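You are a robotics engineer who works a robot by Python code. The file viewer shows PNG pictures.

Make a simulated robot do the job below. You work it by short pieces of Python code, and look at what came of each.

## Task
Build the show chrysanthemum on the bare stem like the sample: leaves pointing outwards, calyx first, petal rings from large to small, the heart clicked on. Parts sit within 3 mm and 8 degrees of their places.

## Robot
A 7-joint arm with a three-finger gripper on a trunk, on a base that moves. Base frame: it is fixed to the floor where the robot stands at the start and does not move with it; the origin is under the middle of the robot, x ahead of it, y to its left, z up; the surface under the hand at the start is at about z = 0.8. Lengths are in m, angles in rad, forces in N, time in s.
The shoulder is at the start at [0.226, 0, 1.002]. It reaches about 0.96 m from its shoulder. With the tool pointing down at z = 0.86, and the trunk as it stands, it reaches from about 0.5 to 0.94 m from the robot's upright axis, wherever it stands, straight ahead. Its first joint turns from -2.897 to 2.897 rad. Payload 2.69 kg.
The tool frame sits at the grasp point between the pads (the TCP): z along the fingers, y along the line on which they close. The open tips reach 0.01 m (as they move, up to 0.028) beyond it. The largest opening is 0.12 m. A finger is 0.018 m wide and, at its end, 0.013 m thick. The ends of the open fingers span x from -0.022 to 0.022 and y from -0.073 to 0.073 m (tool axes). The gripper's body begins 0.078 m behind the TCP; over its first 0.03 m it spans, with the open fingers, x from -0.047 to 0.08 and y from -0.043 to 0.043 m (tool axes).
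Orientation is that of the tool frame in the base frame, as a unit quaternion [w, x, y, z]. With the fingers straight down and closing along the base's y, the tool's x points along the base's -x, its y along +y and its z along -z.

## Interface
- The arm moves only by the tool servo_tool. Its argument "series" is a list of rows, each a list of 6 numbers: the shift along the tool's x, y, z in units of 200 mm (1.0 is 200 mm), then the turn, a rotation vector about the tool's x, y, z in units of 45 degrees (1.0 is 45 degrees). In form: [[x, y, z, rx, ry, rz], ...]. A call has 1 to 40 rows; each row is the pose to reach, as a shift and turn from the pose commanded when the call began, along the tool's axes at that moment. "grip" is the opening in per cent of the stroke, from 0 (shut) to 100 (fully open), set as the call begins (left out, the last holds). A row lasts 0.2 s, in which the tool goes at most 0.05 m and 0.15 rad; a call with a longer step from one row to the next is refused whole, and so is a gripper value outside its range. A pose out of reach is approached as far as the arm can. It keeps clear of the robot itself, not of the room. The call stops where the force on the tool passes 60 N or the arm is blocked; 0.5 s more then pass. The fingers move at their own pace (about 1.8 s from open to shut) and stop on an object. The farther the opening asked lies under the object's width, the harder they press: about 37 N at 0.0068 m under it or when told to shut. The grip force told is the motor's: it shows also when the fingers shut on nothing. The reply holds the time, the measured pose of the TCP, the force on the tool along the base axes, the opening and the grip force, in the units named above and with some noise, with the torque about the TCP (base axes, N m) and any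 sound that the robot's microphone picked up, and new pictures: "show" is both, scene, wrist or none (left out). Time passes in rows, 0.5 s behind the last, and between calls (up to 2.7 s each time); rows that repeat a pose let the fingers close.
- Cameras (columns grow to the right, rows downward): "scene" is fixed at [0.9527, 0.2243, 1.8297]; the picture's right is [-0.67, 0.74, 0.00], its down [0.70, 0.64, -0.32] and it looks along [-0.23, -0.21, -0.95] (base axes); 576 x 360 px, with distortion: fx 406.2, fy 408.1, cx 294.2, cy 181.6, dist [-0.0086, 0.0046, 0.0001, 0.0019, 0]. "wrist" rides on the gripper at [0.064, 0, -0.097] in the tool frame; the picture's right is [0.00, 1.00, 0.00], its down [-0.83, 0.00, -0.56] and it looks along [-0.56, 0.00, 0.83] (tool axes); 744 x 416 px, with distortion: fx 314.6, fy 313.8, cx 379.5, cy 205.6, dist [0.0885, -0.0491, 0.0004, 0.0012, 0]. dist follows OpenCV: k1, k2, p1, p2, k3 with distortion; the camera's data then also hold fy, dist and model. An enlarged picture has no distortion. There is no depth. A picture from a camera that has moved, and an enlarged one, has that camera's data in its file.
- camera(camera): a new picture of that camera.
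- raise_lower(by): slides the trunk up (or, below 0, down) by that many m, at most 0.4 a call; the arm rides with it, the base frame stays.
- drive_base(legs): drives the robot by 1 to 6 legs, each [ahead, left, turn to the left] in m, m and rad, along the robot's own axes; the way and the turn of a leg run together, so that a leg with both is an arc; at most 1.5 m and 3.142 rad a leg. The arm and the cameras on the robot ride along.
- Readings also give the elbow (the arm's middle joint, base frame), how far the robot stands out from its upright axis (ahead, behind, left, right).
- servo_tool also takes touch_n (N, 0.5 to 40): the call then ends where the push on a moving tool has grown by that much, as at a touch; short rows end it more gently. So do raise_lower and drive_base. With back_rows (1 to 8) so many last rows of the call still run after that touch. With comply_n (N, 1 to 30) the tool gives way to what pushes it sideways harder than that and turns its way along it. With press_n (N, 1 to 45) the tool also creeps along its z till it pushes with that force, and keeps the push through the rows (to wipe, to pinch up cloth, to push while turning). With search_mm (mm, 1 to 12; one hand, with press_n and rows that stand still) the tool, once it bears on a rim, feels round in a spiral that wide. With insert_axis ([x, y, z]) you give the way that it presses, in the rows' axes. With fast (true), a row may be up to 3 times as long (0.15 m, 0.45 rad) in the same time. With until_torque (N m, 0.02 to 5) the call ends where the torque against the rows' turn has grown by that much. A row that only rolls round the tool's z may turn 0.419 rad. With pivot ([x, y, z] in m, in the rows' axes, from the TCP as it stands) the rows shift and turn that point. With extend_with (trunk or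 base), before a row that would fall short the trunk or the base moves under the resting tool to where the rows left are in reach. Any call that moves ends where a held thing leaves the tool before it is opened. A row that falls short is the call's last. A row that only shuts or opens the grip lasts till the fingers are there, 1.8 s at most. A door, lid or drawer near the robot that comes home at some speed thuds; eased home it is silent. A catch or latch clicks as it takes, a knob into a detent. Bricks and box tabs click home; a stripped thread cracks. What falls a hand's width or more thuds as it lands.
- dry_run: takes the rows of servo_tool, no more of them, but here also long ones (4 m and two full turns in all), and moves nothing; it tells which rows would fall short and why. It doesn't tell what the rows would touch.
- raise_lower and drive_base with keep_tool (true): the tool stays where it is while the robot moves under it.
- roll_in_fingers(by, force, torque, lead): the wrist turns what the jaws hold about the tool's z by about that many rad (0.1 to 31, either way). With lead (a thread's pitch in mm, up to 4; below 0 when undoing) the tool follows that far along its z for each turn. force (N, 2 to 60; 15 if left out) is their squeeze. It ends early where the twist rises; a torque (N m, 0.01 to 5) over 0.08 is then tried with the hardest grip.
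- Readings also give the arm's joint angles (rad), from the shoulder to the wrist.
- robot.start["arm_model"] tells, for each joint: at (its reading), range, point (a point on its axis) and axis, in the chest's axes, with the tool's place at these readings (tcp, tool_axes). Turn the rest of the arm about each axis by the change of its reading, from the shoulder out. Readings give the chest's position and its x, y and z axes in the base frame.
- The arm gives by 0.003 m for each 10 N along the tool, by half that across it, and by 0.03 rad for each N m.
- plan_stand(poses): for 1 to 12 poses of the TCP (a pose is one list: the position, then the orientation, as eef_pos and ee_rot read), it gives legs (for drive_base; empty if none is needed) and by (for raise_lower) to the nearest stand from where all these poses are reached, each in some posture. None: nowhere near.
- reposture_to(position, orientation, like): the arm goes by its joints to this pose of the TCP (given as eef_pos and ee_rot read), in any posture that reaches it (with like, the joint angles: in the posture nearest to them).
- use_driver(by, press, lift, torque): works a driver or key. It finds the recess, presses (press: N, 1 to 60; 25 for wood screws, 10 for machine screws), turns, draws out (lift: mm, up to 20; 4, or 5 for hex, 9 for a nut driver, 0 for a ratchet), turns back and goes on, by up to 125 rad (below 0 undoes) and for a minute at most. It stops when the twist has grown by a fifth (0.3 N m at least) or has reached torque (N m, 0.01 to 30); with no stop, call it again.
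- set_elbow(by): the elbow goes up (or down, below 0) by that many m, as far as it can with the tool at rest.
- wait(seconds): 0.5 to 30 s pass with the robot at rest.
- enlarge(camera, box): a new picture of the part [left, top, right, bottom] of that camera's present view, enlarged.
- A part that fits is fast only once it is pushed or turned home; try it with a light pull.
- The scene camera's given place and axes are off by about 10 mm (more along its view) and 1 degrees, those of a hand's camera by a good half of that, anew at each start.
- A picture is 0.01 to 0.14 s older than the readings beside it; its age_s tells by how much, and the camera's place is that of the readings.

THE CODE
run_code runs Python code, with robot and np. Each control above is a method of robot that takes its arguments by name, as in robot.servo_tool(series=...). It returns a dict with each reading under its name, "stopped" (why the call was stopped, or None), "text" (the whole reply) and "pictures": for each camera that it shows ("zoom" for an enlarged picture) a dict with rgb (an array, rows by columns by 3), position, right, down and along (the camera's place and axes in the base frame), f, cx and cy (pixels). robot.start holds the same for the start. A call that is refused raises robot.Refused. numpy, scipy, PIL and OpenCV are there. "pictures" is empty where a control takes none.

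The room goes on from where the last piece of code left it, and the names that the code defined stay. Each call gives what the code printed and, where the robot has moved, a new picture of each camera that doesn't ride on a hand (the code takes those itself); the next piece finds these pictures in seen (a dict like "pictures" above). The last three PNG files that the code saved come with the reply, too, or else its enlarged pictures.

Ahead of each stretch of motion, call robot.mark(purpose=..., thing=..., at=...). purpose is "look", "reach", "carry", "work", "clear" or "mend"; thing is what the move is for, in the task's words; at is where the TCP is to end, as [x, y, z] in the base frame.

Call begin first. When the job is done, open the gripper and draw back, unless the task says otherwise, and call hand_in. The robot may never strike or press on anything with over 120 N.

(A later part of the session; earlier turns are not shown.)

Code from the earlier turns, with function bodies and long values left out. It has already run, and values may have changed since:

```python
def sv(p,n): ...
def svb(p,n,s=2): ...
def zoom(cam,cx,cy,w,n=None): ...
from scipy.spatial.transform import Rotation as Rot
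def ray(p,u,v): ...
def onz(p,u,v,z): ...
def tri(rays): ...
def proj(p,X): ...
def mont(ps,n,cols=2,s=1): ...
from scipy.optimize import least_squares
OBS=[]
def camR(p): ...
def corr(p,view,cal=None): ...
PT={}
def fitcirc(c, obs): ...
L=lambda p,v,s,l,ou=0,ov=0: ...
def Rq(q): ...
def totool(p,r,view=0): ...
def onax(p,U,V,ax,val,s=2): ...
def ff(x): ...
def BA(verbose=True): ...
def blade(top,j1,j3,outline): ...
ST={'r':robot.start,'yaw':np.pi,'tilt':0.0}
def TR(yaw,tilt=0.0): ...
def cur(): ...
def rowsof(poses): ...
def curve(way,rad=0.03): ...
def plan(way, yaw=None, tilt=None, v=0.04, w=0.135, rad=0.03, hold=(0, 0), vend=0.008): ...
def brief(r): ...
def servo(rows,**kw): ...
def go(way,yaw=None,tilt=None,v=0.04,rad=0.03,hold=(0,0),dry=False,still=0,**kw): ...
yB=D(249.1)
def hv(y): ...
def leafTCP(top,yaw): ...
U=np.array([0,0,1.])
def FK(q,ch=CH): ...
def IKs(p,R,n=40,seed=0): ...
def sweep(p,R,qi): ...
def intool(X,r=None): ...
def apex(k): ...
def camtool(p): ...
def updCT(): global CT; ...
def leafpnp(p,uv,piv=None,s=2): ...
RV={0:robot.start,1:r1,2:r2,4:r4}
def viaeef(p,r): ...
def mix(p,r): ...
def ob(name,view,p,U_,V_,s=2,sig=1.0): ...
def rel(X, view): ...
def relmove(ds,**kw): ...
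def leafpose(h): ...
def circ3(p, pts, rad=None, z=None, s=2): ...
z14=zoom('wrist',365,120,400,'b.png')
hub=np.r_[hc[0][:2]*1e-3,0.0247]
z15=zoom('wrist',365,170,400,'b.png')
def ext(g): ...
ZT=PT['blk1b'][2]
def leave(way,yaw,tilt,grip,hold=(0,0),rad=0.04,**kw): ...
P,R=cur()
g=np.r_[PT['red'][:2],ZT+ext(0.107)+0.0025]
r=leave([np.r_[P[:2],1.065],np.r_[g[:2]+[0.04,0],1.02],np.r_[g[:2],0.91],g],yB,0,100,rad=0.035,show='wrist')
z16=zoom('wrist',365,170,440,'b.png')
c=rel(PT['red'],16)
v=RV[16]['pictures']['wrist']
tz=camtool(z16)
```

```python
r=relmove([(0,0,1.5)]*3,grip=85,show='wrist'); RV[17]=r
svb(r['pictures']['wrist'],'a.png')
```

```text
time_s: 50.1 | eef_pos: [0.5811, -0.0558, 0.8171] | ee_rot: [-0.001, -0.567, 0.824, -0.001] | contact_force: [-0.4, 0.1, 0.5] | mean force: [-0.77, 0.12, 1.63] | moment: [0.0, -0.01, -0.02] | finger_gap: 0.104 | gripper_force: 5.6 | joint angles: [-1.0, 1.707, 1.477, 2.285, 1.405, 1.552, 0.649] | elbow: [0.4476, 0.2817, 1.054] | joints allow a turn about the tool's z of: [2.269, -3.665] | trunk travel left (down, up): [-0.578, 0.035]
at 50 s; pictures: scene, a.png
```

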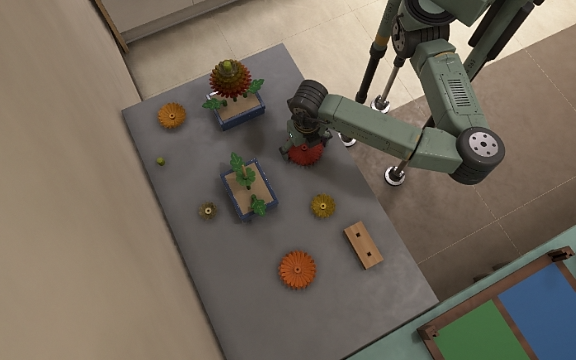

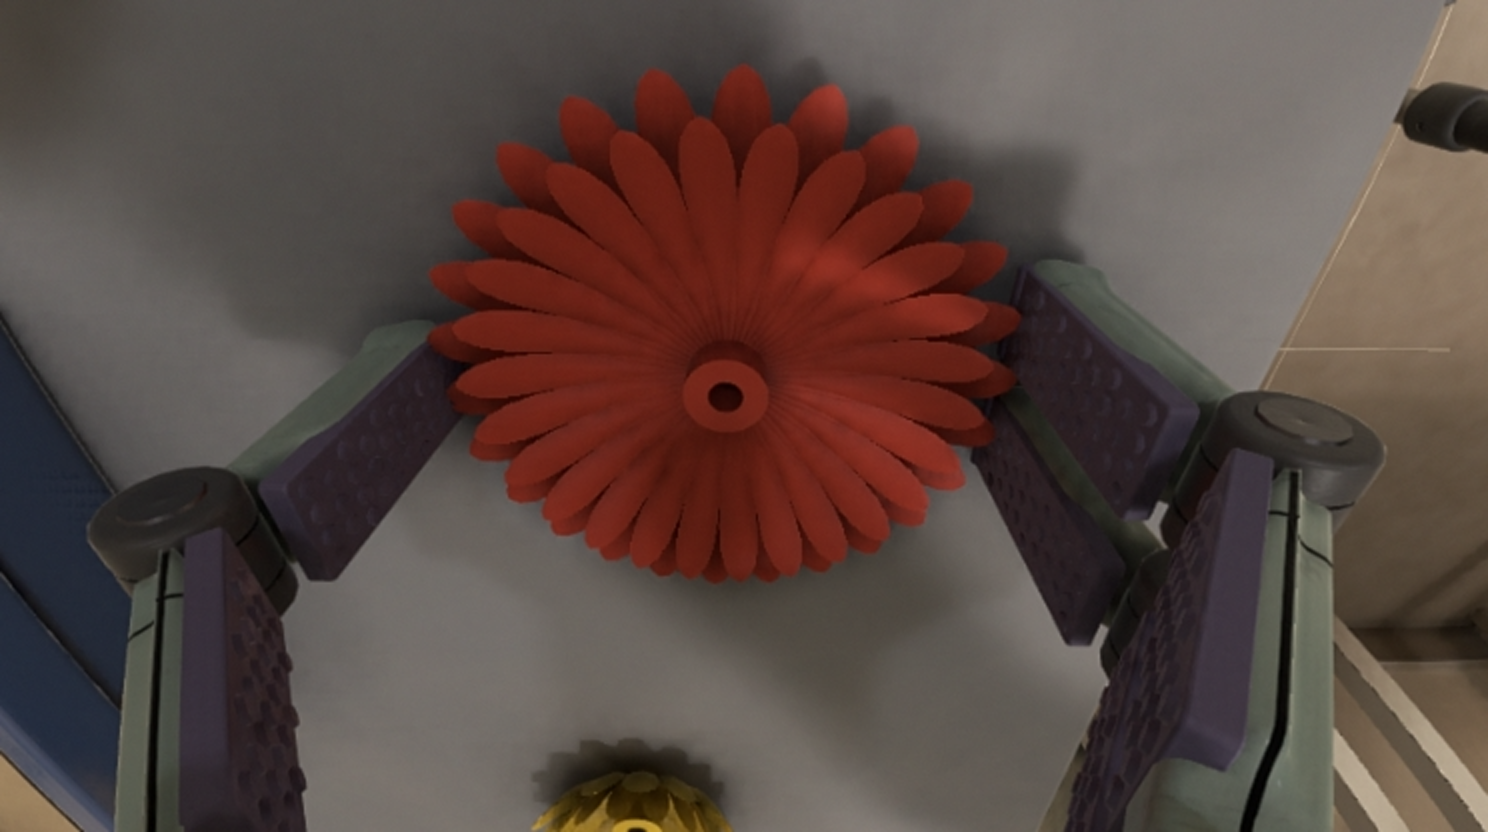

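```python
P,R=cur(); T=PT['tip'].copy(); HH=0.0108
hub=onax(camtool(RV[17]['pictures']['wrist']),725.5,397,2,0.008); print(hub)
hov=T+(0.008+HH)*U-TR(yB)@hub
robot.mark(purpose='carry',thing='red petal ring (largest)',at=(PT['collar']+2*HH*U-TR(yB)@hub).tolist())
poses,_,_=plan([P+0.08*U,np.r_[0.7*P[:2]+0.3*T[:2],1.05],np.r_[hov[:2],1.05],hov],yB,0,rad=0.05)
r=servo(rowsof([(P+0.0005*U,R)]+poses),grip=81.5,show='wrist'); RV[18]=r
svb(r['pictures']['wrist'],'a.png'); z18=zoom('wrist',365,150,530,'b.png'); ss=zoom('scene',243,165,96,'c.png')
```

```text
[-0.0002 -0.0003  0.008 ]
time_s: 53.8 | eef_pos: [0.7747, -0.0732, 1.0269] | ee_rot: [0.001, -0.566, 0.824, -0.001] | contact_force: [-0.6, 0.8, 0.0] | moment: [0.02, 0.01, -0.01] | finger_gap: 0.104 | gripper_force: 21.6 | joint angles: [-0.588, 1.95, 1.333, 1.326, 1.244, 1.876, 1.103] | elbow: [0.5213, 0.156, 1.1422] | joints allow a turn about the tool's z of: [1.92, -4.189] | trunk travel left (down, up): [-0.578, 0.035]
at 54 s; pictures: scene, a.png, b.png, c.png
```

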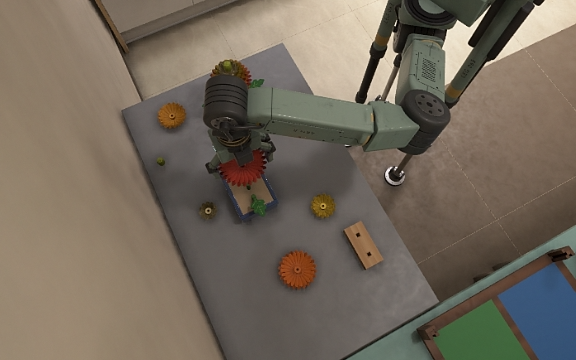

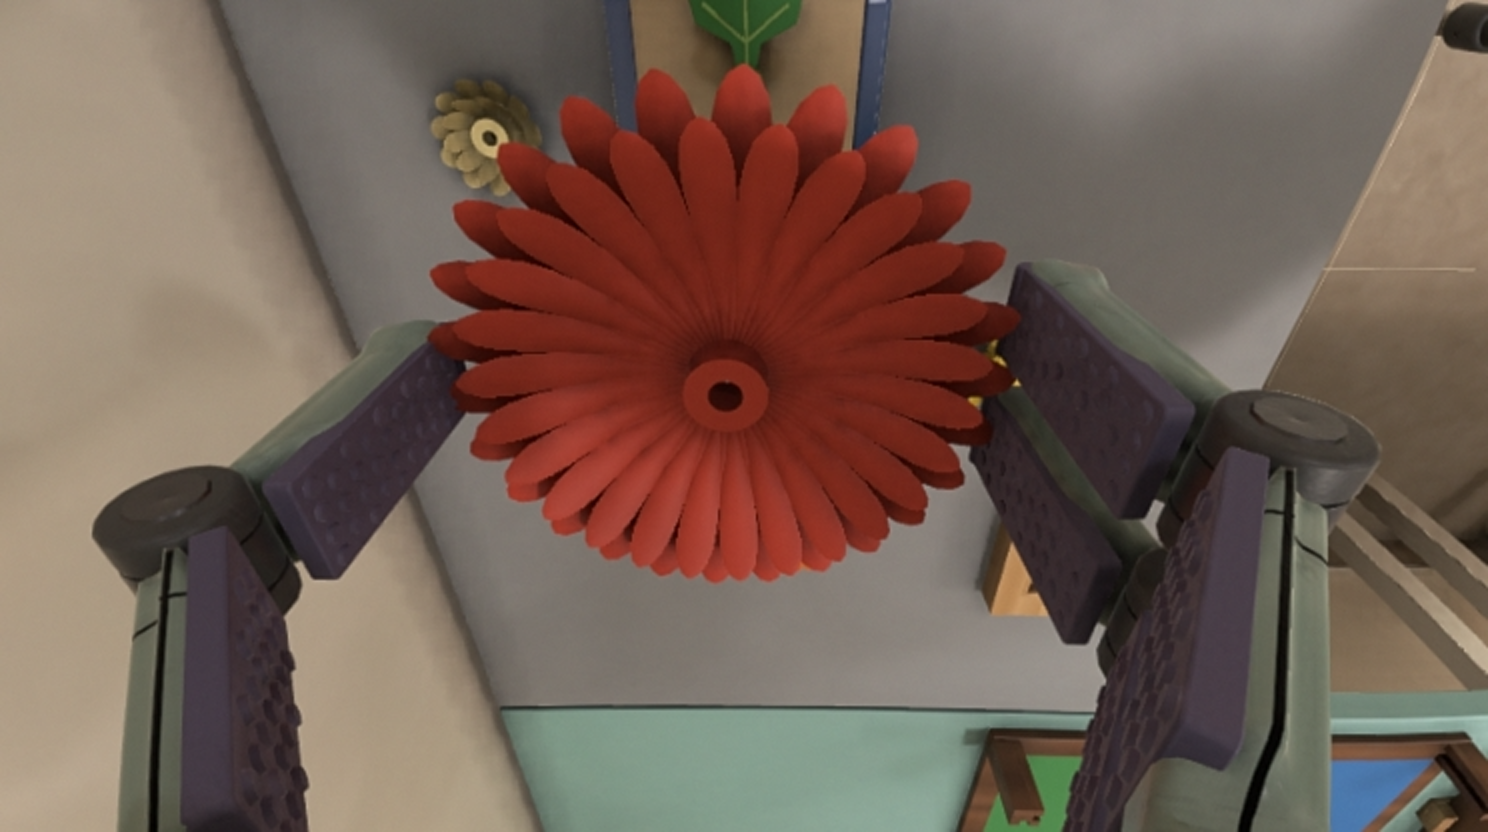

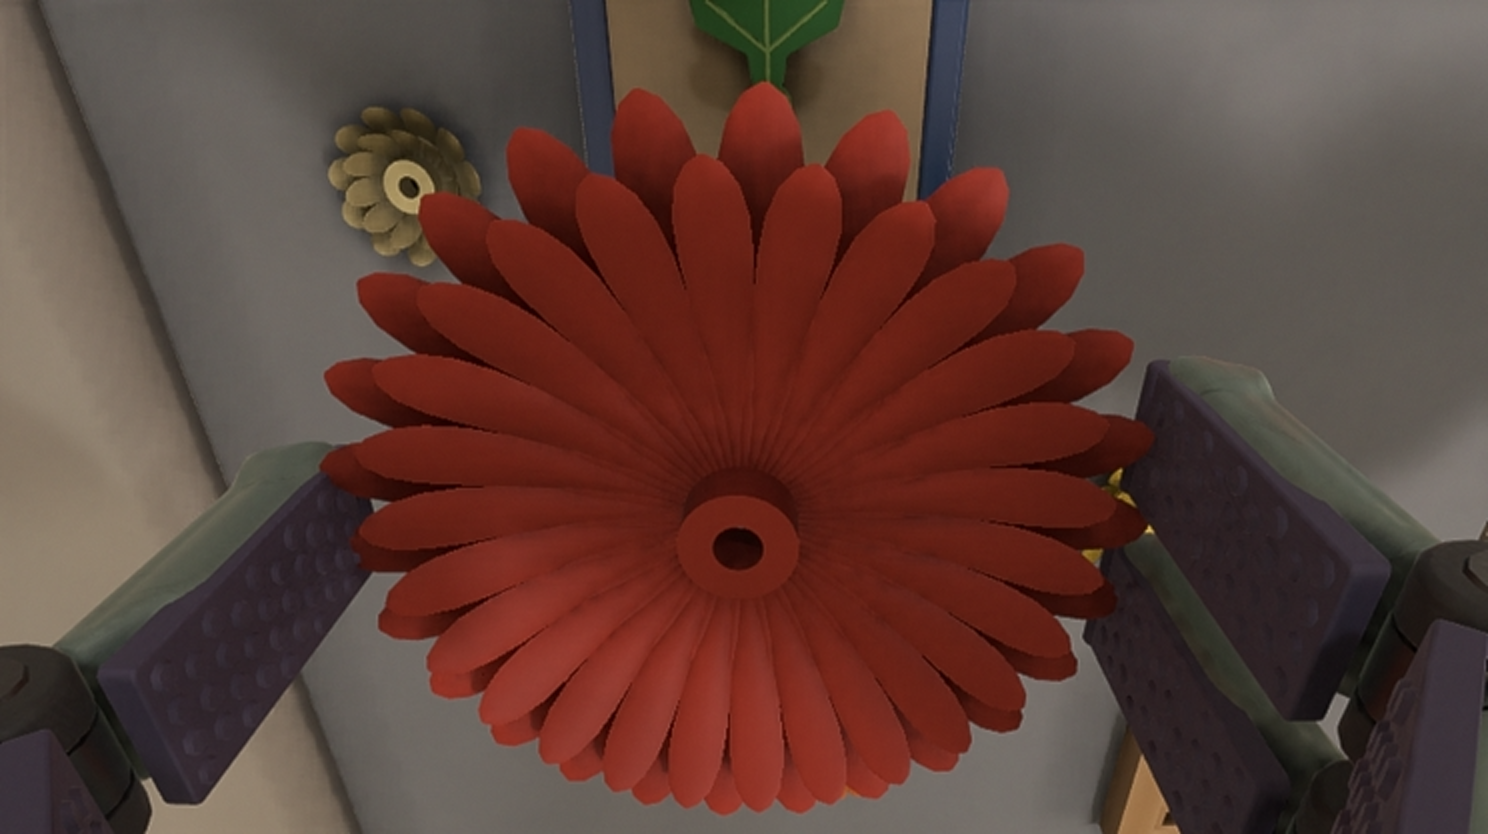

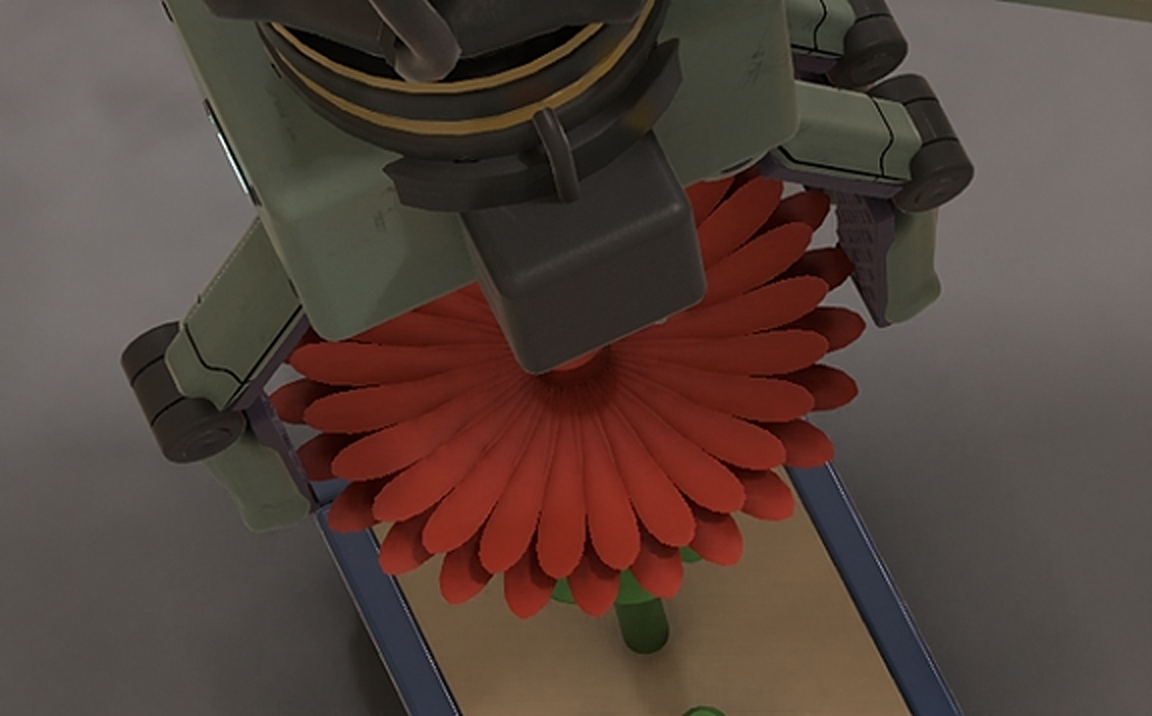

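```python
def scirc(p,pts,z,rad=None,s=2):
    pc=corr(p,'S'); X=np.array([onax(pc,u,v,2,z,s)[:2] for u,v in pts])
    so=least_squares(lambda x:np.r_[np.linalg.norm(X-x[:2],axis=1)-x[2],0 if rad is None else 2*(x[2]-rad)],np.r_[PT['tip'][:2],0.04],x_scale=1e-3)
    print('scene: tip - centre',(PT['tip'][:2]-so.x[:2])*1e3,'r',so.x[2]*1e3,'res',np.abs(so.fun).max()*1e3); return so.x
P,R=cur(); hub=onax(camtool(z18),738,548,2,0.008); print(hub)
scirc(ss,[(865,325),(858,391),(832,458),(790,515),(735,562),(670,596),(597,616),(523,617),(447,603),(383,571),(329,527)],P[2]-0.0103,0.0539)
ob('pale',18,z18,409,186.5); ob('Bj1',18,z18,768,51); ob('Bj1',14,z14,767,44); ob('Bj1',15,RV[15]['pictures']['wrist'],742,69)
BA(['tip']); print('wrist',R@(rel(PT['tip'],18)-hub)*1e3,'reading',(PT['tip']-P-R@hub)*1e3)
```

```text
[-0.0001 -0.0002  0.008 ]
scene: tip - centre [-1.0969 -0.9729] r 53.92014954240038 res 0.18778833103808013
S [-0.0036 -0.0056  0.01    0.0138  0.0186 -0.0024] 
W [ 0.0065 -0.0015  0.005   0.0007 -0.0015 -0.0063] +- [0.0002 0.0006 0.0007 0.0011 0.001  0.0009] cost 54.0
tip [ 0.7726 -0.0745  0.9985] sd mm [0.3 0.3 0.9] [('S', 0.2), (0, 2.5), (15, 0.9)]
wrist [ -1.3573  -1.5593 -19.9118] reading [ -2.3398  -1.2926 -20.4108]
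at 54 s; pictures: none, as the robot has not moved
```

```python
def thread(dx,dy,total,gap=9,**kw):
    zs=[gap,gap+3,gap+7]; zs+=list(np.linspace(gap+7,total-6,max(2,int((total-13-gap)/9)+2))[1:]) if total-6>gap+8 else []
    zs+=[total-3,total-1,total]
    return relmove([(0.65*dx,0.65*dy,-2),(dx,dy,-gap+4)]+[(dx,dy,-z) for z in zs],touch_n=3.5,show='wrist',**kw)
r=thread(-1.3,-1.2,73.2); RV[19]=r
P,R=cur(); print((P+R@hub-PT['collar'])*1e3)
svb(r['pictures']['wrist'],'a.png')
for k,g_ in [('orange',0.091),('amber',0.078),('yellow',0.06),('pale',0.045)]:
    print(k); sweep(np.r_[PT[k][:2],ZT+ext(g_)+0.008],TR(yB),np.array(r['joint angles']))
```

```text
time_s: 56.8 | eef_pos: [0.7717, -0.0757, 0.9817] | ee_rot: [0.0, -0.566, 0.824, 0.0] | contact_force: [0.1, 0.1, -0.1] | moment: [0.03, -0.01, -0.01] | finger_gap: 0.104 | gripper_force: 21.2 | joint angles: [-0.618, 1.89, 1.365, 1.421, 1.276, 1.812, 1.068] | elbow: [0.5242, 0.1687, 1.1206] | joints allow a turn about the tool's z of: [1.92, -4.189] | trunk travel left (down, up): [-0.578, 0.035] | stopped in row 10: the force on the tool changed by as much as was asked; the commanded pose now lies on the row's line, as far along as the tool got
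[-0.8499 -1.2032 50.7625]
orange
[-0.24  2.27  3.14  1.21 -0.    1.06  2.18] [0.515 0.07  1.208] 0.0
[-0.46  2.24  2.76  1.21  0.33  1.09  1.99] [0.503 0.12  1.2  ] 0.0
[-0.74  2.05  2.16  1.21  0.88  1.27  1.72] [0.489 0.198 1.15 ] 0.0
[-0.82  1.87  1.85  1.21  1.19  1.43  1.62] [0.486 0.231 1.1  ] 0.0
[-0.85  1.71  1.6   1.21  1.43  1.59  1.58] [0.488 0.244 1.05 ] 0.0
[-0.84  1.55  1.36  1.21  1.67  1.76  1.57] [0.493 0.243 1.   ] 0.0
amber
[ 0.63  2.17  3.14  1.01 -0.    1.16  1.31] [ 0.482 -0.187  1.177] 0.0001
[ 0.63  2.17  3.14  1.01 -0.    1.16  1.31] [ 0.482 -0.187  1.177] 0.0
[0.3  2.07 2.42 1.01 0.66 1.26 1.  ] [ 0.533 -0.121  1.15 ] 0.0
[0.16 1.88 1.95 1.01 1.1  1.43 0.86] [ 0.563 -0.089  1.1  ] 0.0
[0.12 1.71 1.62 1.01 1.43 1.6  0.8 ] [ 0.576 -0.079  1.05 ] 0.0
[0.14 1.54 1.31 1.01 1.73 1.77 0.8 ] [ 0.578 -0.085  1.   ] 0.0
yellow
[-1.05  2.37  2.03  1.96  0.85  0.98  1.46] [0.383 0.211 1.25 ] 0.0
[-1.15  2.18  1.83  1.96  1.06  1.15  1.32] [0.38 0.26 1.2 ] 0.0
[-1.19  2.01  1.69  1.96  1.2   1.31  1.24] [0.381 0.29  1.15 ] 0.0
[-1.2   1.85  1.58  1.96  1.32  1.46  1.19] [0.385 0.309 1.1  ] 0.0
[-1.19  1.7   1.48  1.96  1.42  1.61  1.16] [0.391 0.318 1.05 ] 0.0
[-1.17  1.55  1.38  1.96  1.52  1.76  1.15] [0.398 0.317 1.   ] 0.0
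pale
[ 0.18  2.16  3.14  0.98 -0.    1.18  1.76] [ 0.54  -0.057  1.173] 0.0001
[ 0.18  2.16  3.14  0.98 -0.    1.18  1.76] [ 0.54  -0.057  1.173] 0.0
[-0.12  2.07  2.46  0.98  0.62  1.27  1.48] [0.555 0.018 1.15 ] 0.0
[-0.27  1.88  1.96  0.98  1.09  1.44  1.33] [0.569 0.061 1.1  ] 0.0
[-0.31  1.71  1.61  0.98  1.43  1.61  1.27] [0.576 0.075 1.05 ] 0.0
[-0.29  1.54  1.29  0.98  1.76  1.79  1.28] [0.581 0.07  1.   ] 0.0
at 57 s; pictures: scene, a.png
```

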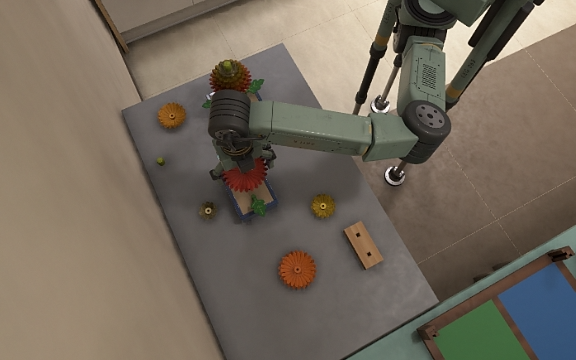

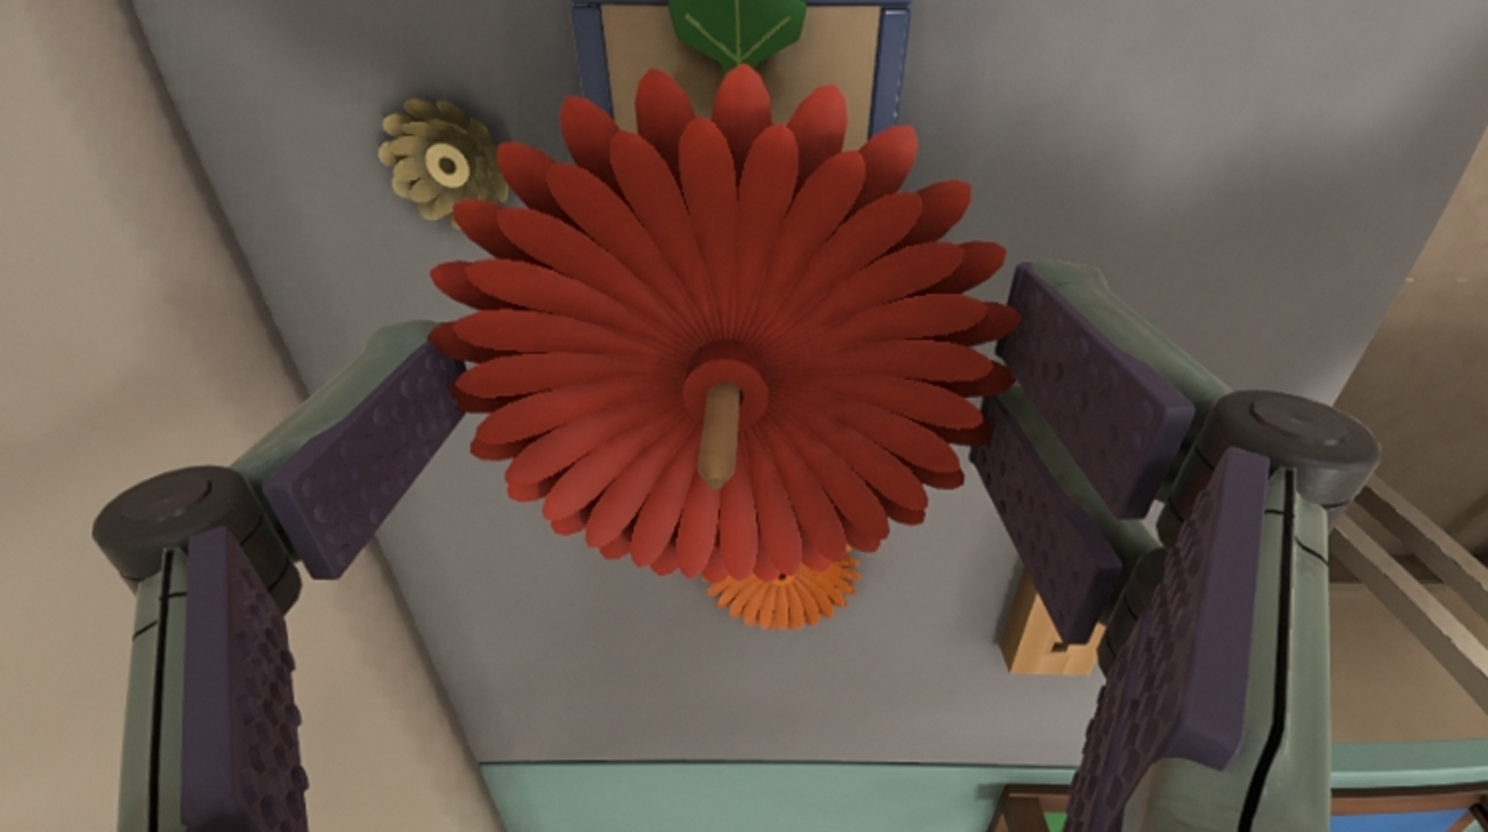

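```python
z19=zoom('wrist',362,205,160,'a.png'); s19=zoom('scene',249,190,110,'b.png')
v=RV[19]['pictures']['wrist']; pc=corr(mix(v,RV[19]),None)
for k in ['pale','s2','s1','tip','blk2','orange']: print(k,proj(pc,PT[k])*2+.5)
```

```text
pale [446.6143 165.9692]
s2 [600.2758   5.4972]
s1 [879.6615   7.3556]
tip [715.268  485.4696]
blk2 [1088.6544  675.5812]
orange [780.7878 576.4389]
at 57 s; pictures: a.png, b.png
```

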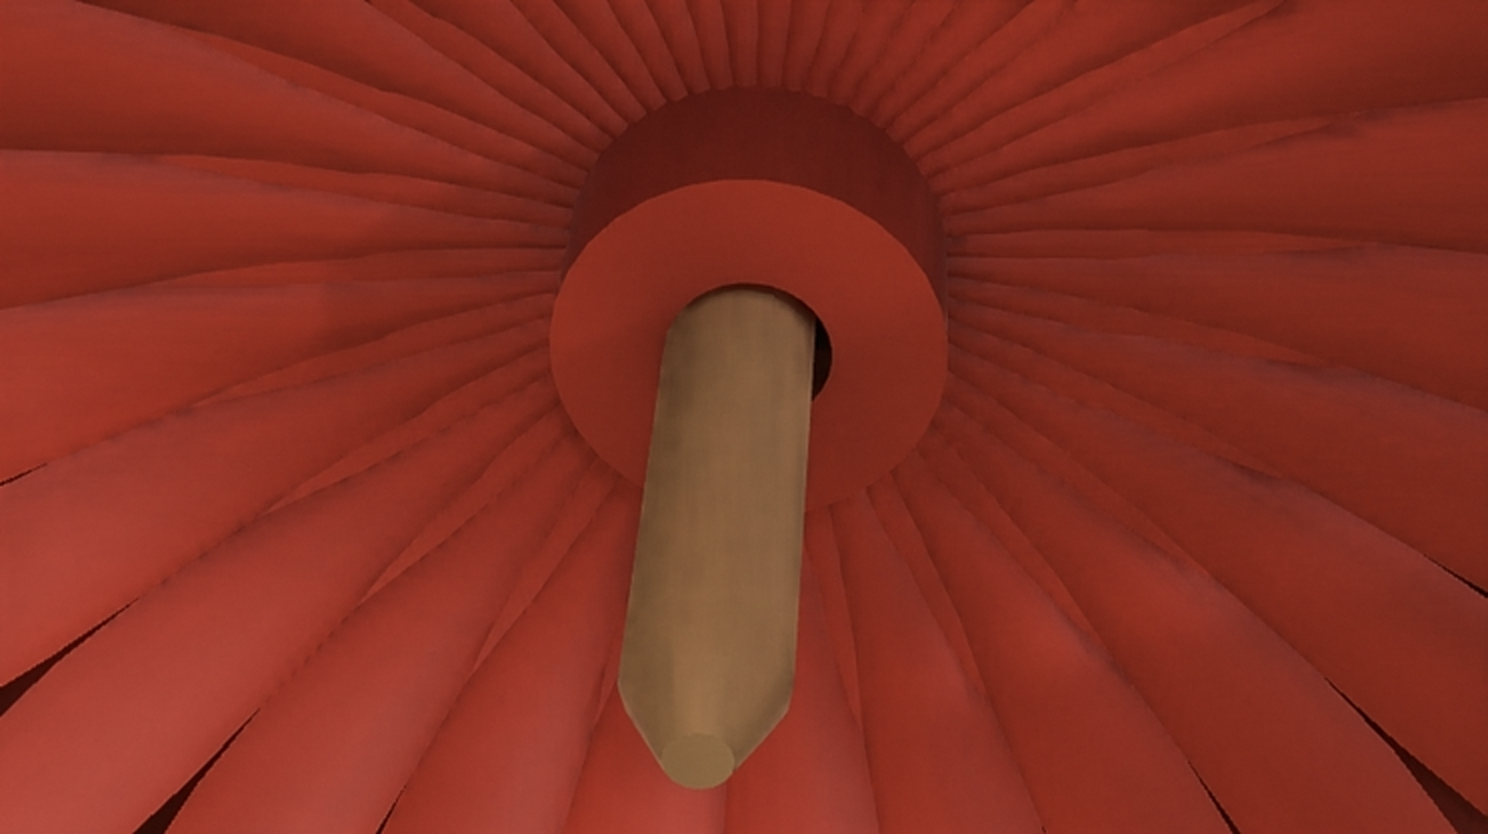

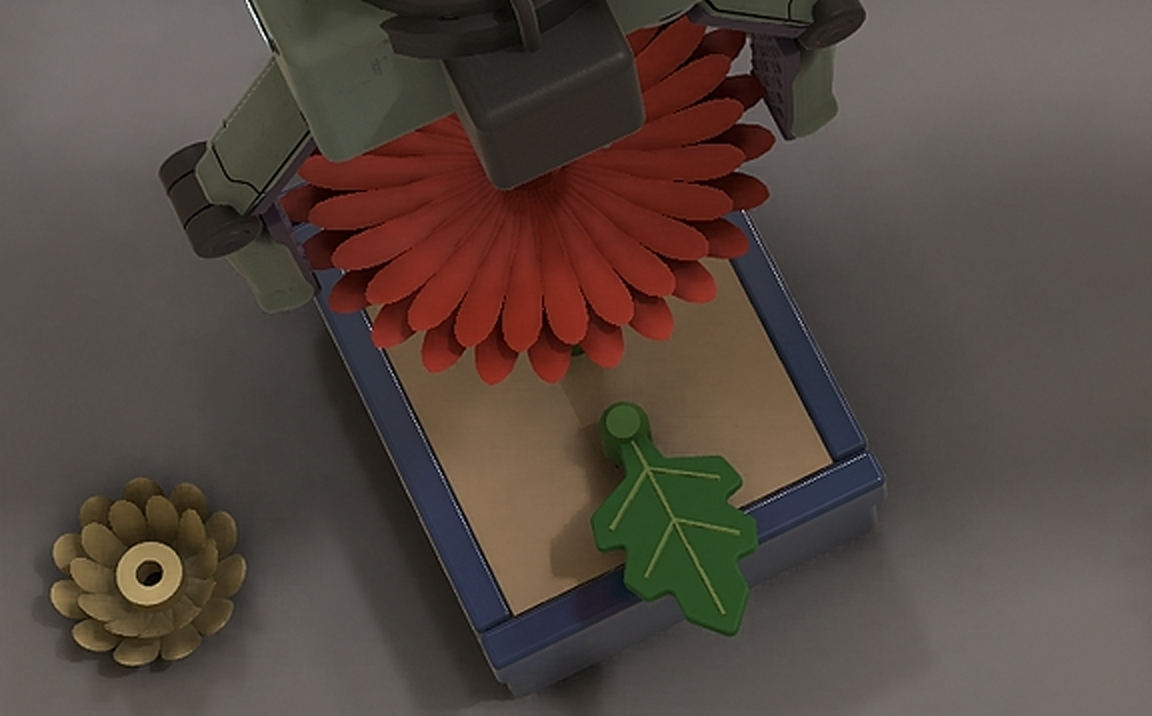

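```python
ob('tip',19,z19,698,761); 
for n,uv in {'pale':(447,165.5),'s2':(602,5),'s1':(880,7),'blk2':(1090,676)}.items(): ob(n,19,v,*uv,2,0.8)
OBS[:]=[o for o in OBS if not (o[0]=='tip' and o[1]==15)]
r=relmove([(0.5,0,-2),(0.7,0.1,-8),(0.7,0.1,-15),(0.7,0.1,-22),(0.7,0.1,-25),(0.7,0.1,-27),(0.7,0.1,-28)],touch_n=5,show='wrist'); RV[20]=r
P,R=cur(); print((P+R@hub-PT['collar'])*1e3)
svb(r['pictures']['wrist'],'a.png'); z20=zoom('wrist',362,245,240,'b.png'); BA(['tip','collar'])
```

```text
time_s: 58.8 | eef_pos: [0.7725, -0.0758, 0.9533] | ee_rot: [0.0, -0.566, 0.824, 0.0] | contact_force: [-0.8, 0.1, -0.6] | moment: [0.0, 0.0, -0.04] | finger_gap: 0.104 | gripper_force: 21.5 | joint angles: [-0.63, 1.855, 1.391, 1.464, 1.302, 1.773, 1.052] | elbow: [0.5253, 0.1755, 1.1063] | joints allow a turn about the tool's z of: [1.92, -4.189] | trunk travel left (down, up): [-0.578, 0.035]
[-0.0499 -1.3032 22.3625]
S [-0.0043 -0.0051  0.01    0.0143  0.0192 -0.0025] 
W [ 0.0066 -0.0014  0.0049  0.001  -0.0018 -0.0062] +- [0.0002 0.0005 0.0007 0.001  0.001  0.0009] cost 51.5
collar [ 0.7728 -0.0746  0.9229] sd mm [0.2 0.3 0.9] [('S', 0.2), (0, 0.6), (5, 0.5), (9, 0.5), (14, 0.3)]
tip [ 0.7728 -0.0746  0.998 ] sd mm [0.3 0.3 0.9] [('S', 0.1), (0, 1.4), (19, 0.2)]
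at 59 s; pictures: scene, a.png, b.png
```

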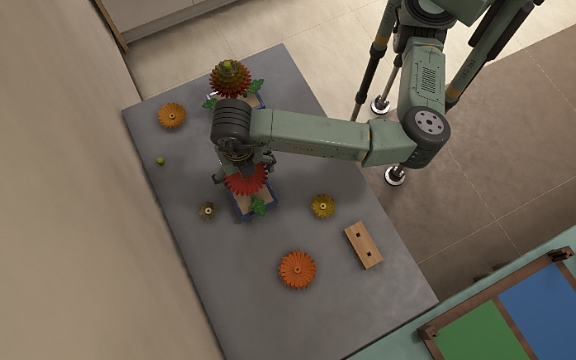

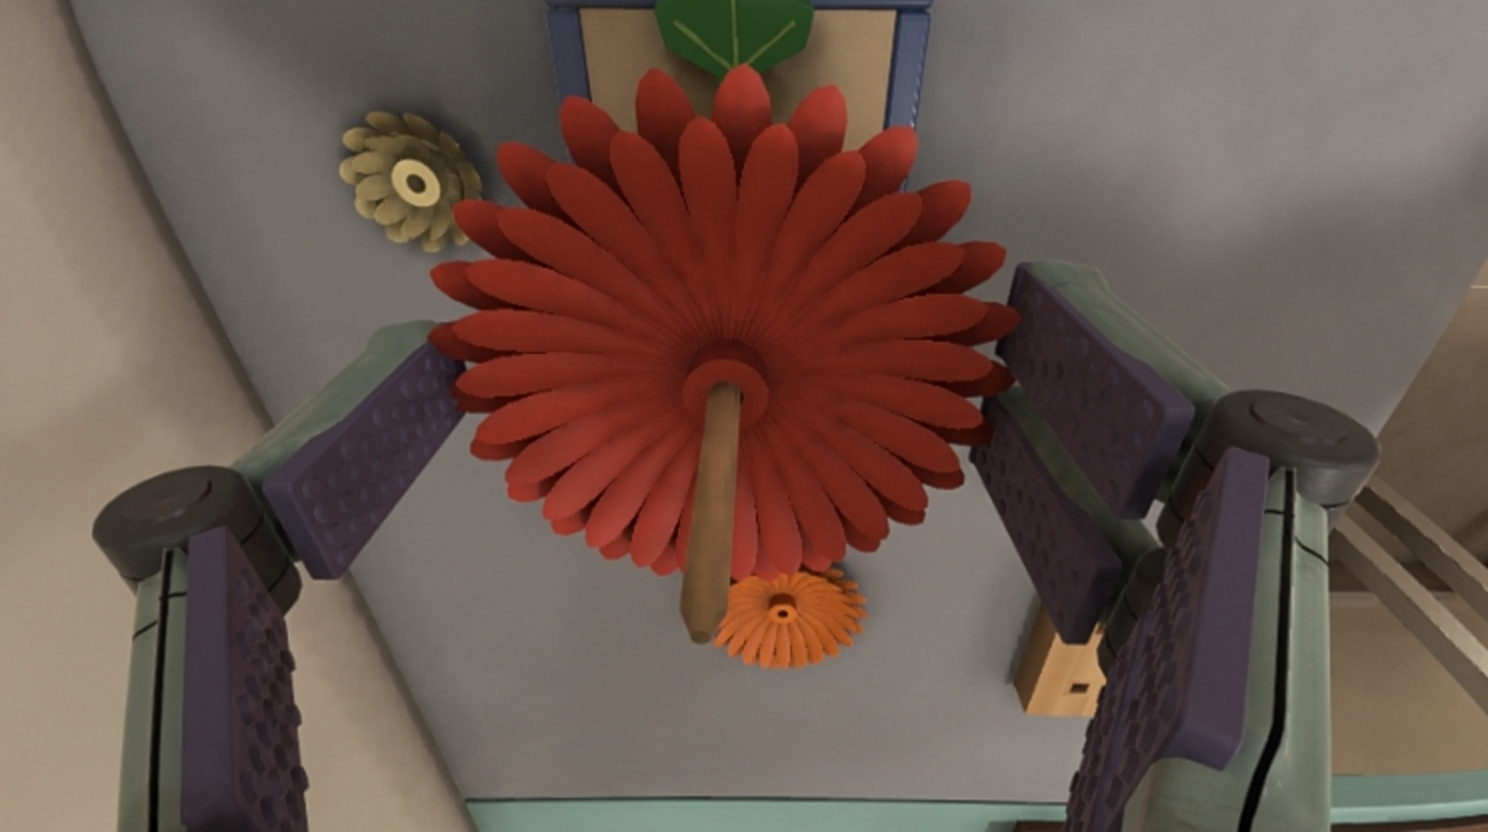

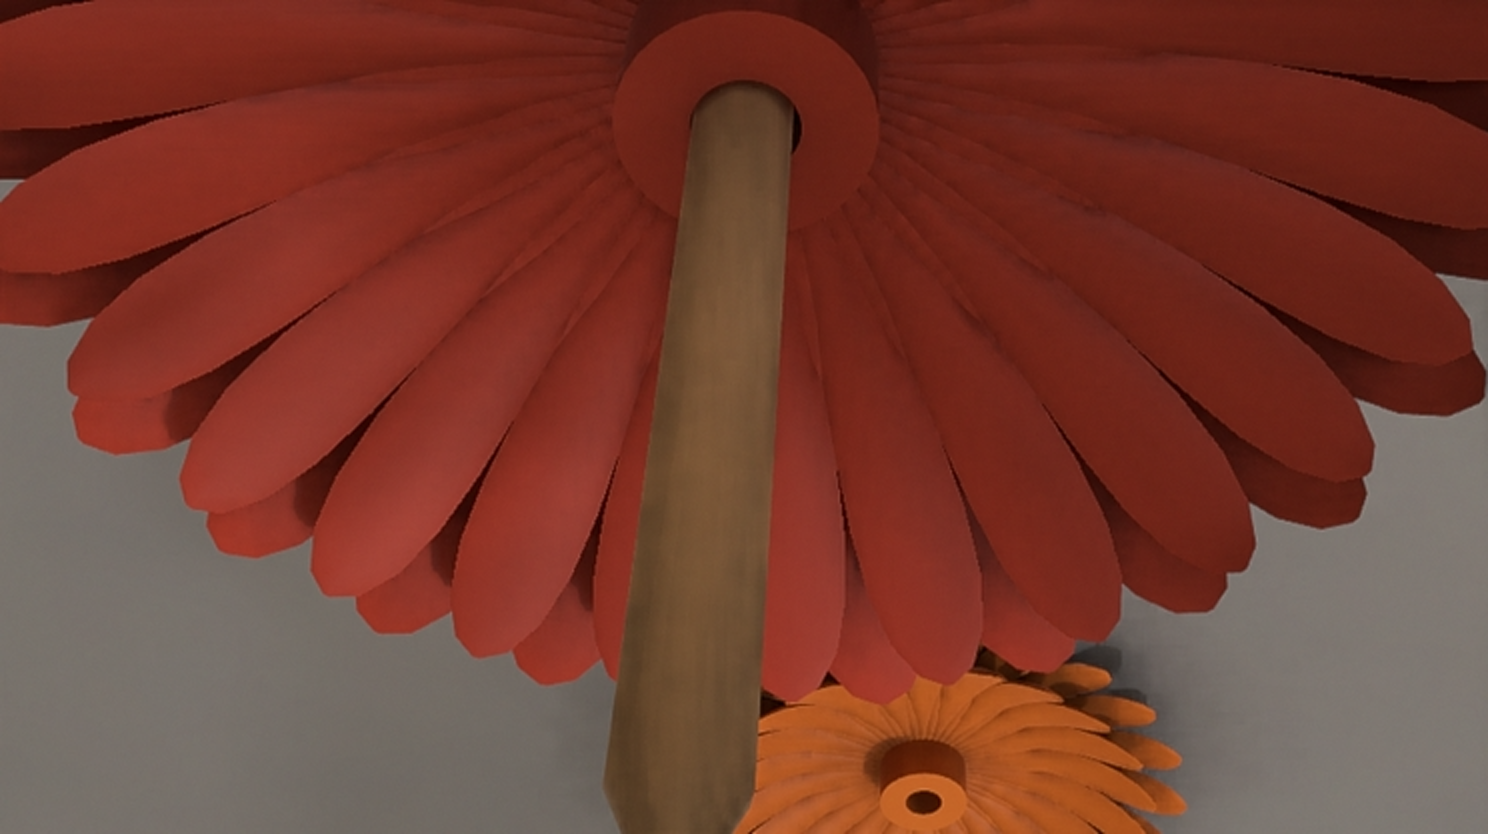

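```python
ST['cmd']=cur()
def servo(rows,**kw):
    r=robot.servo_tool(series=rows,**kw); ST['r']=r; brief(r)
    P,R=cur(); cp,cR=ST['cmd']; l=np.array(rows[-1],float)
    if r['stopped']: ST['cmd']=(P,R)
    else:
        cp=cp+cR@l[:3]*0.2; cR=cR@Rot.from_rotvec(l[3:]*np.pi/4).as_matrix()
        ST['cmd']=(0.7*cp+0.3*P,Rot.from_matrix([cR,R]).mean([0.7,0.3]).as_matrix())
    return r
def rowsabs(poses):
    p0,R0=ST['cmd']
    return [[float(v) for v in np.r_[R0.T@(p-p0)/0.2,Rot.from_matrix(R0.T@R).as_rotvec()/(np.pi/4)]] for p,R in poses]
def travel(way,yaw,tilt,hold=(0,0),rad=0.04,pre=0,dry=False,**kw):
    poses,yaw,tilt=plan(way,yaw,tilt,hold=hold,rad=rad); P,R=cur()
    if dry: print(len(poses),robot.dry_run(series=rowsabs(poses))['text']); return poses
    r=servo([[0.]*6]*pre+rowsabs(poses),show='wrist',**kw); ST['yaw']=yaw; ST['tilt']=tilt; return r
P,R=cur(); g=np.r_[PT['orange'][:2],ZT+ext(0.091)+0.006]; print(g)
robot.mark(purpose='clear',thing='red petal ring (largest)',at=P.tolist())
servo([[0]*6],grip=96)
robot.mark(purpose='reach',thing='orange petal ring (second largest)',at=g.tolist())
r=travel([P+0.055*U,np.r_[g[:2],0.95],g],yB,0,rad=0.05); RV[21]=r
svb(r['pictures']['wrist'],'a.png'); z21=zoom('wrist',365,150,480,'b.png'); s21=zoom('scene',243,165,96,'c.png'); print(intool(PT['orange'])*1e3)
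```

```text
[0.8368 0.15   0.8257]
time_s: 59.6 | eef_pos: [0.7726, -0.0758, 0.9532] | ee_rot: [0.0, -0.566, 0.824, 0.0] | contact_force: [0.3, -0.5, 0.0] | mean force: [-0.13, -0.26, -0.34] | moment: [-0.01, 0.03, -0.02] | finger_gap: 0.115 | gripper_force: 0.1 | joint angles: [-0.63, 1.855, 1.391, 1.464, 1.302, 1.773, 1.052] | elbow: [0.5253, 0.1755, 1.1063] | joints allow a turn about the tool's z of: [1.92, -4.189] | trunk travel left (down, up): [-0.578, 0.035]
time_s: 62.7 | eef_pos: [0.8364, 0.1504, 0.8255] | ee_rot: [-0.001, -0.566, 0.824, 0.0] | contact_force: [-0.6, 0.3, -0.6] | moment: [-0.05, 0.02, 0.0] | finger_gap: 0.115 | gripper_force: 0.0 | joint angles: [-0.848, 1.656, 1.525, 1.21, 1.506, 1.644, 1.574] | elbow: [0.489, 0.2478, 1.0319] | joints allow a turn about the tool's z of: [1.396, -4.538] | trunk travel left (down, up): [-0.578, 0.035]
[ 0.1679 -0.5097 16.1336]
at 63 s; pictures: scene, a.png, b.png, c.png
```

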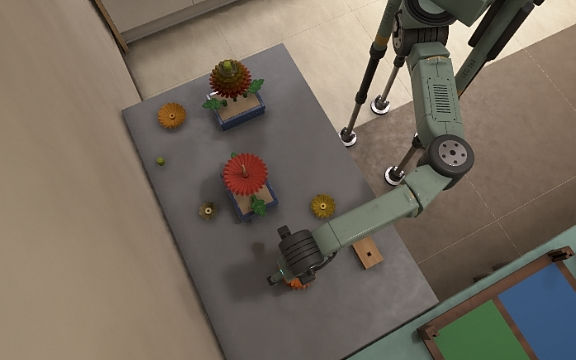

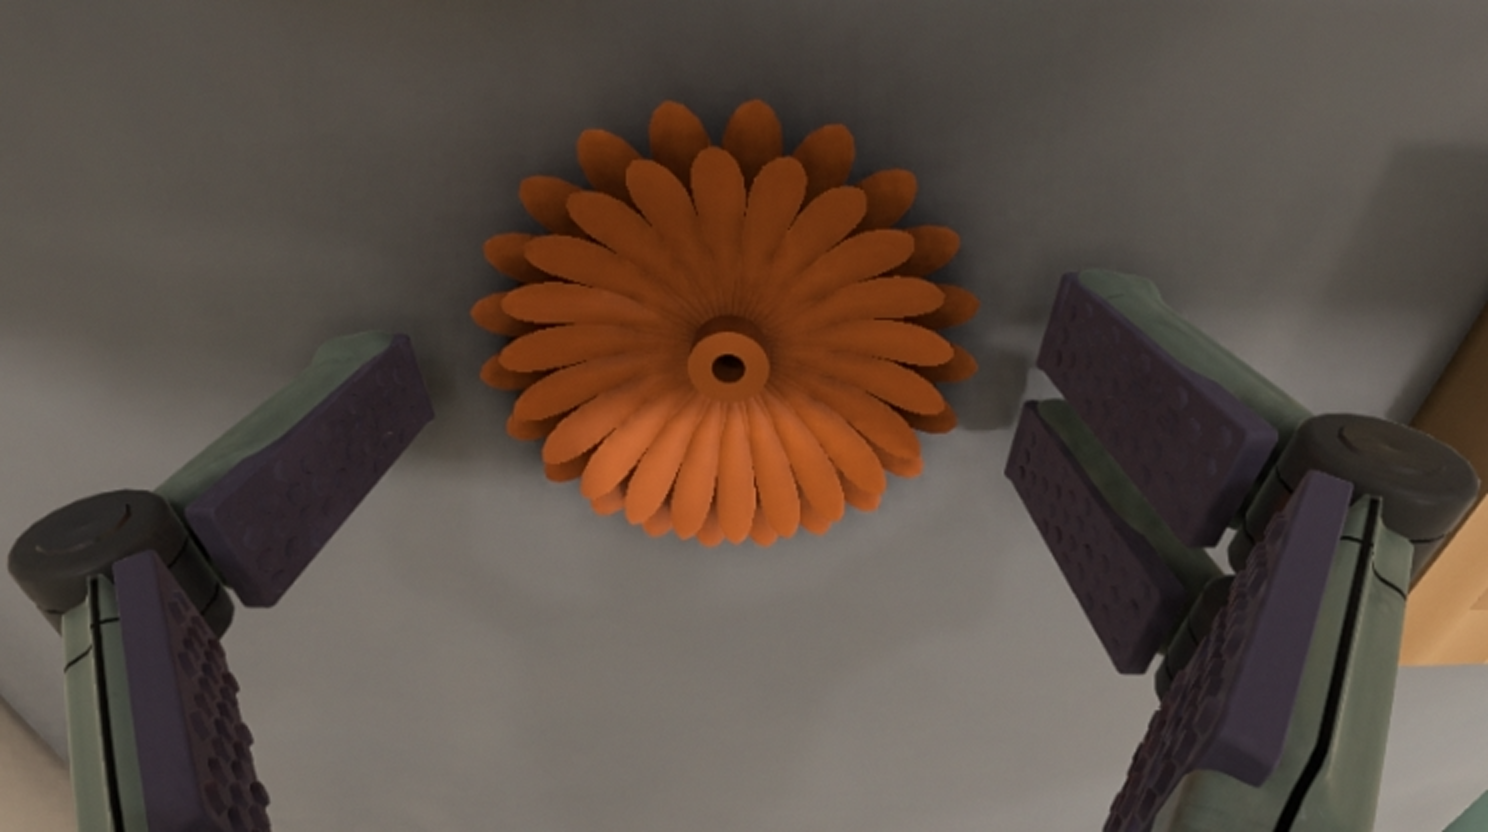

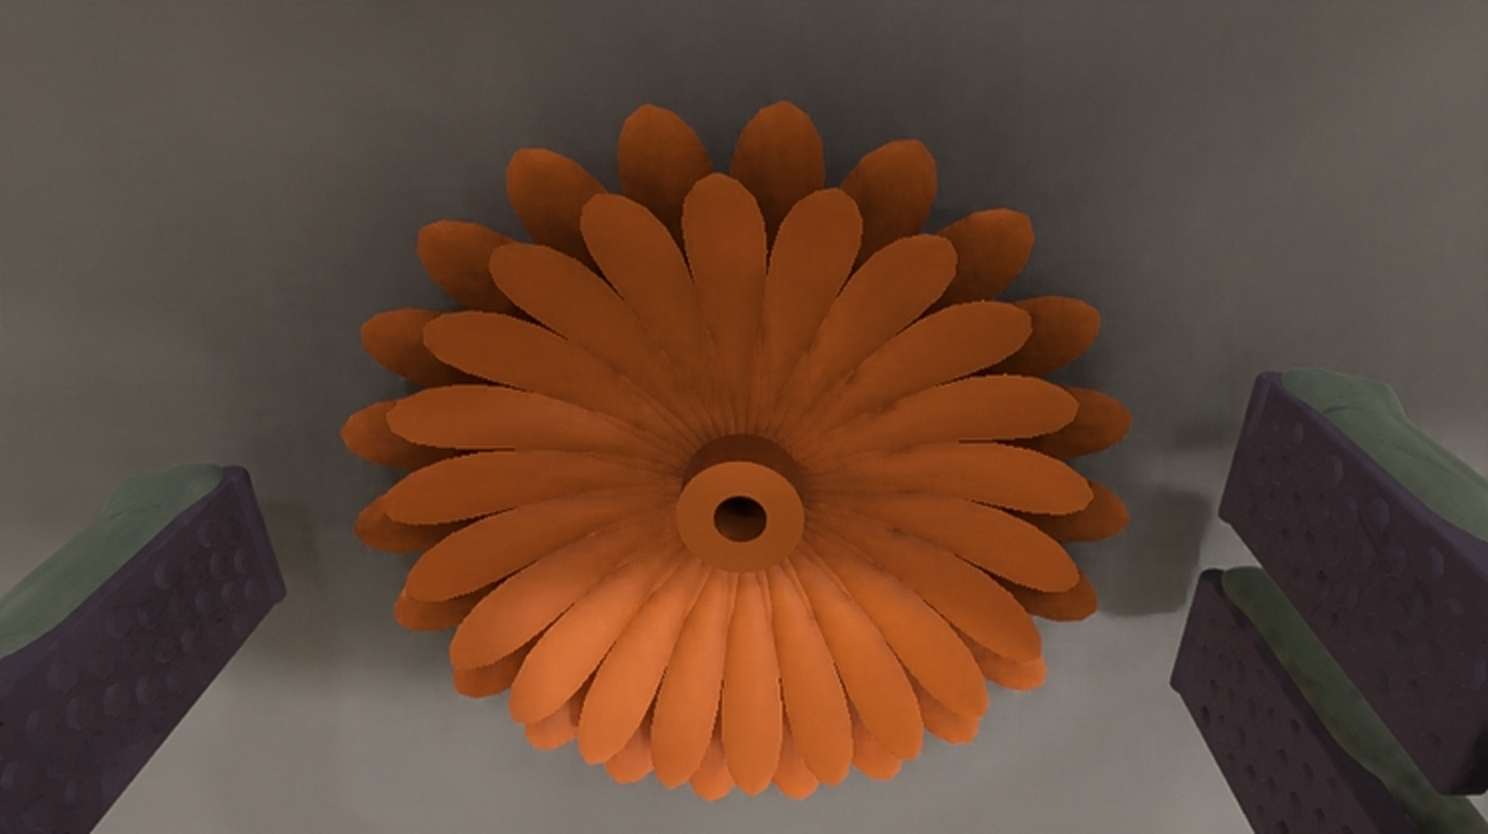

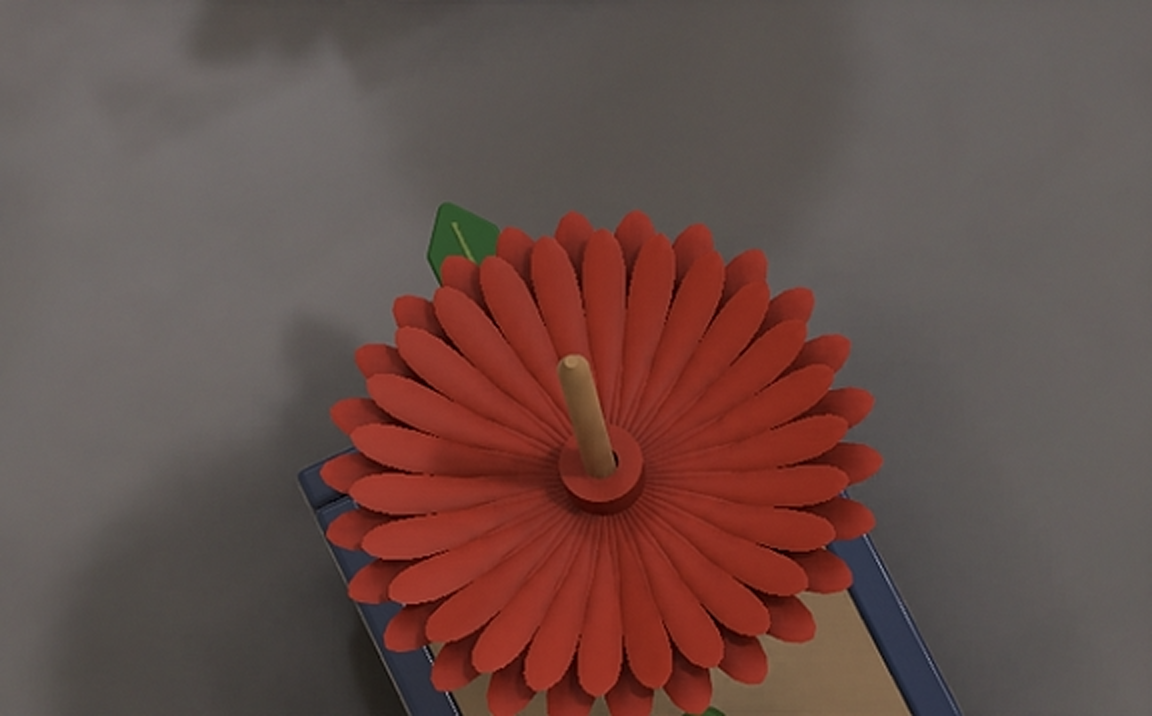

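```python
ob('orange',21,z21,740,518.5); BA(['orange']); c=rel(PT['orange'],21); print(c*1e3)
print(circ3(z21,[(783,100),(648,103),(920,142),(1027,216),(1099,313),(1131,418),(1130,517),(341,434),(361,330),(422,228),(521,151)],z=c[2]-0.0026))
r=servo([[0]*6],grip=71,show='wrist'); RV[22]=r
assert r['gripper_force']>8
P,R=cur(); T=PT['tip'].copy(); hub=np.array([0,-0.0002,c[2]])
hov=T+(0.008+HH)*U-TR(yB)@hub
robot.mark(purpose='carry',thing='orange petal ring (second largest)',at=(PT['collar']+3*HH*U-TR(yB)@hub).tolist())
r=travel([P+0.06*U,np.r_[0.5*P[:2]+0.5*T[:2],1.055],np.r_[hov[:2],1.055],hov],yB,0,rad=0.05); RV[23]=r; print(hov)
svb(r['pictures']['wrist'],'a.png'); z23=zoom('wrist',365,150,480,'b.png'); ss=zoom('scene',243,165,96,'c.png')
```

```text
S [-0.0042 -0.0049  0.0104  0.0145  0.0192 -0.0025] 
W [ 0.0066 -0.0012  0.005   0.0014 -0.0018 -0.0063] +- [0.0002 0.0005 0.0006 0.001  0.001  0.0009] cost 53.5
orange [0.8365 0.1497 0.8094] sd mm [0.3 0.4 0.9] [('S', 1.0), (0, 0.7), (9, 0.2), (15, 0.8), (21, 0.6)]
[ 0.9401 -0.0452 16.3335]
(array([ 1.5872,  0.0705, 47.6123]), np.float64(0.16584472449947957))
time_s: 63.6 | eef_pos: [0.8353, 0.1507, 0.8266] | ee_rot: [0.0, -0.568, 0.823, 0.0] | contact_force: [0.5, -0.6, 1.8] | mean force: [0.0, -0.22, 0.36] | moment: [-0.04, 0.01, 0.0] | finger_gap: 0.0947 | gripper_force: 31.8 | joint angles: [-0.852, 1.656, 1.525, 1.211, 1.506, 1.644, 1.569] | elbow: [0.4884, 0.2464, 1.0331] | joints allow a turn about the tool's z of: [1.396, -4.538] | trunk travel left (down, up): [-0.578, 0.035]
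time_s: 66.7 | eef_pos: [0.7715, -0.0744, 1.0344] | ee_rot: [-0.001, -0.568, 0.823, 0.0] | contact_force: [0.4, -0.5, -0.1] | moment: [0.02, -0.01, 0.0] | finger_gap: 0.0947 | gripper_force: 32.0 | joint angles: [-0.586, 1.97, 1.337, 1.314, 1.225, 1.88, 1.105] | elbow: [0.5144, 0.154, 1.1482] | joints allow a turn about the tool's z of: [1.92, -4.189] | trunk travel left (down, up): [-0.578, 0.035]
[ 0.7725 -0.0745  1.0332]
at 67 s; pictures: scene, a.png, b.png, c.png
```

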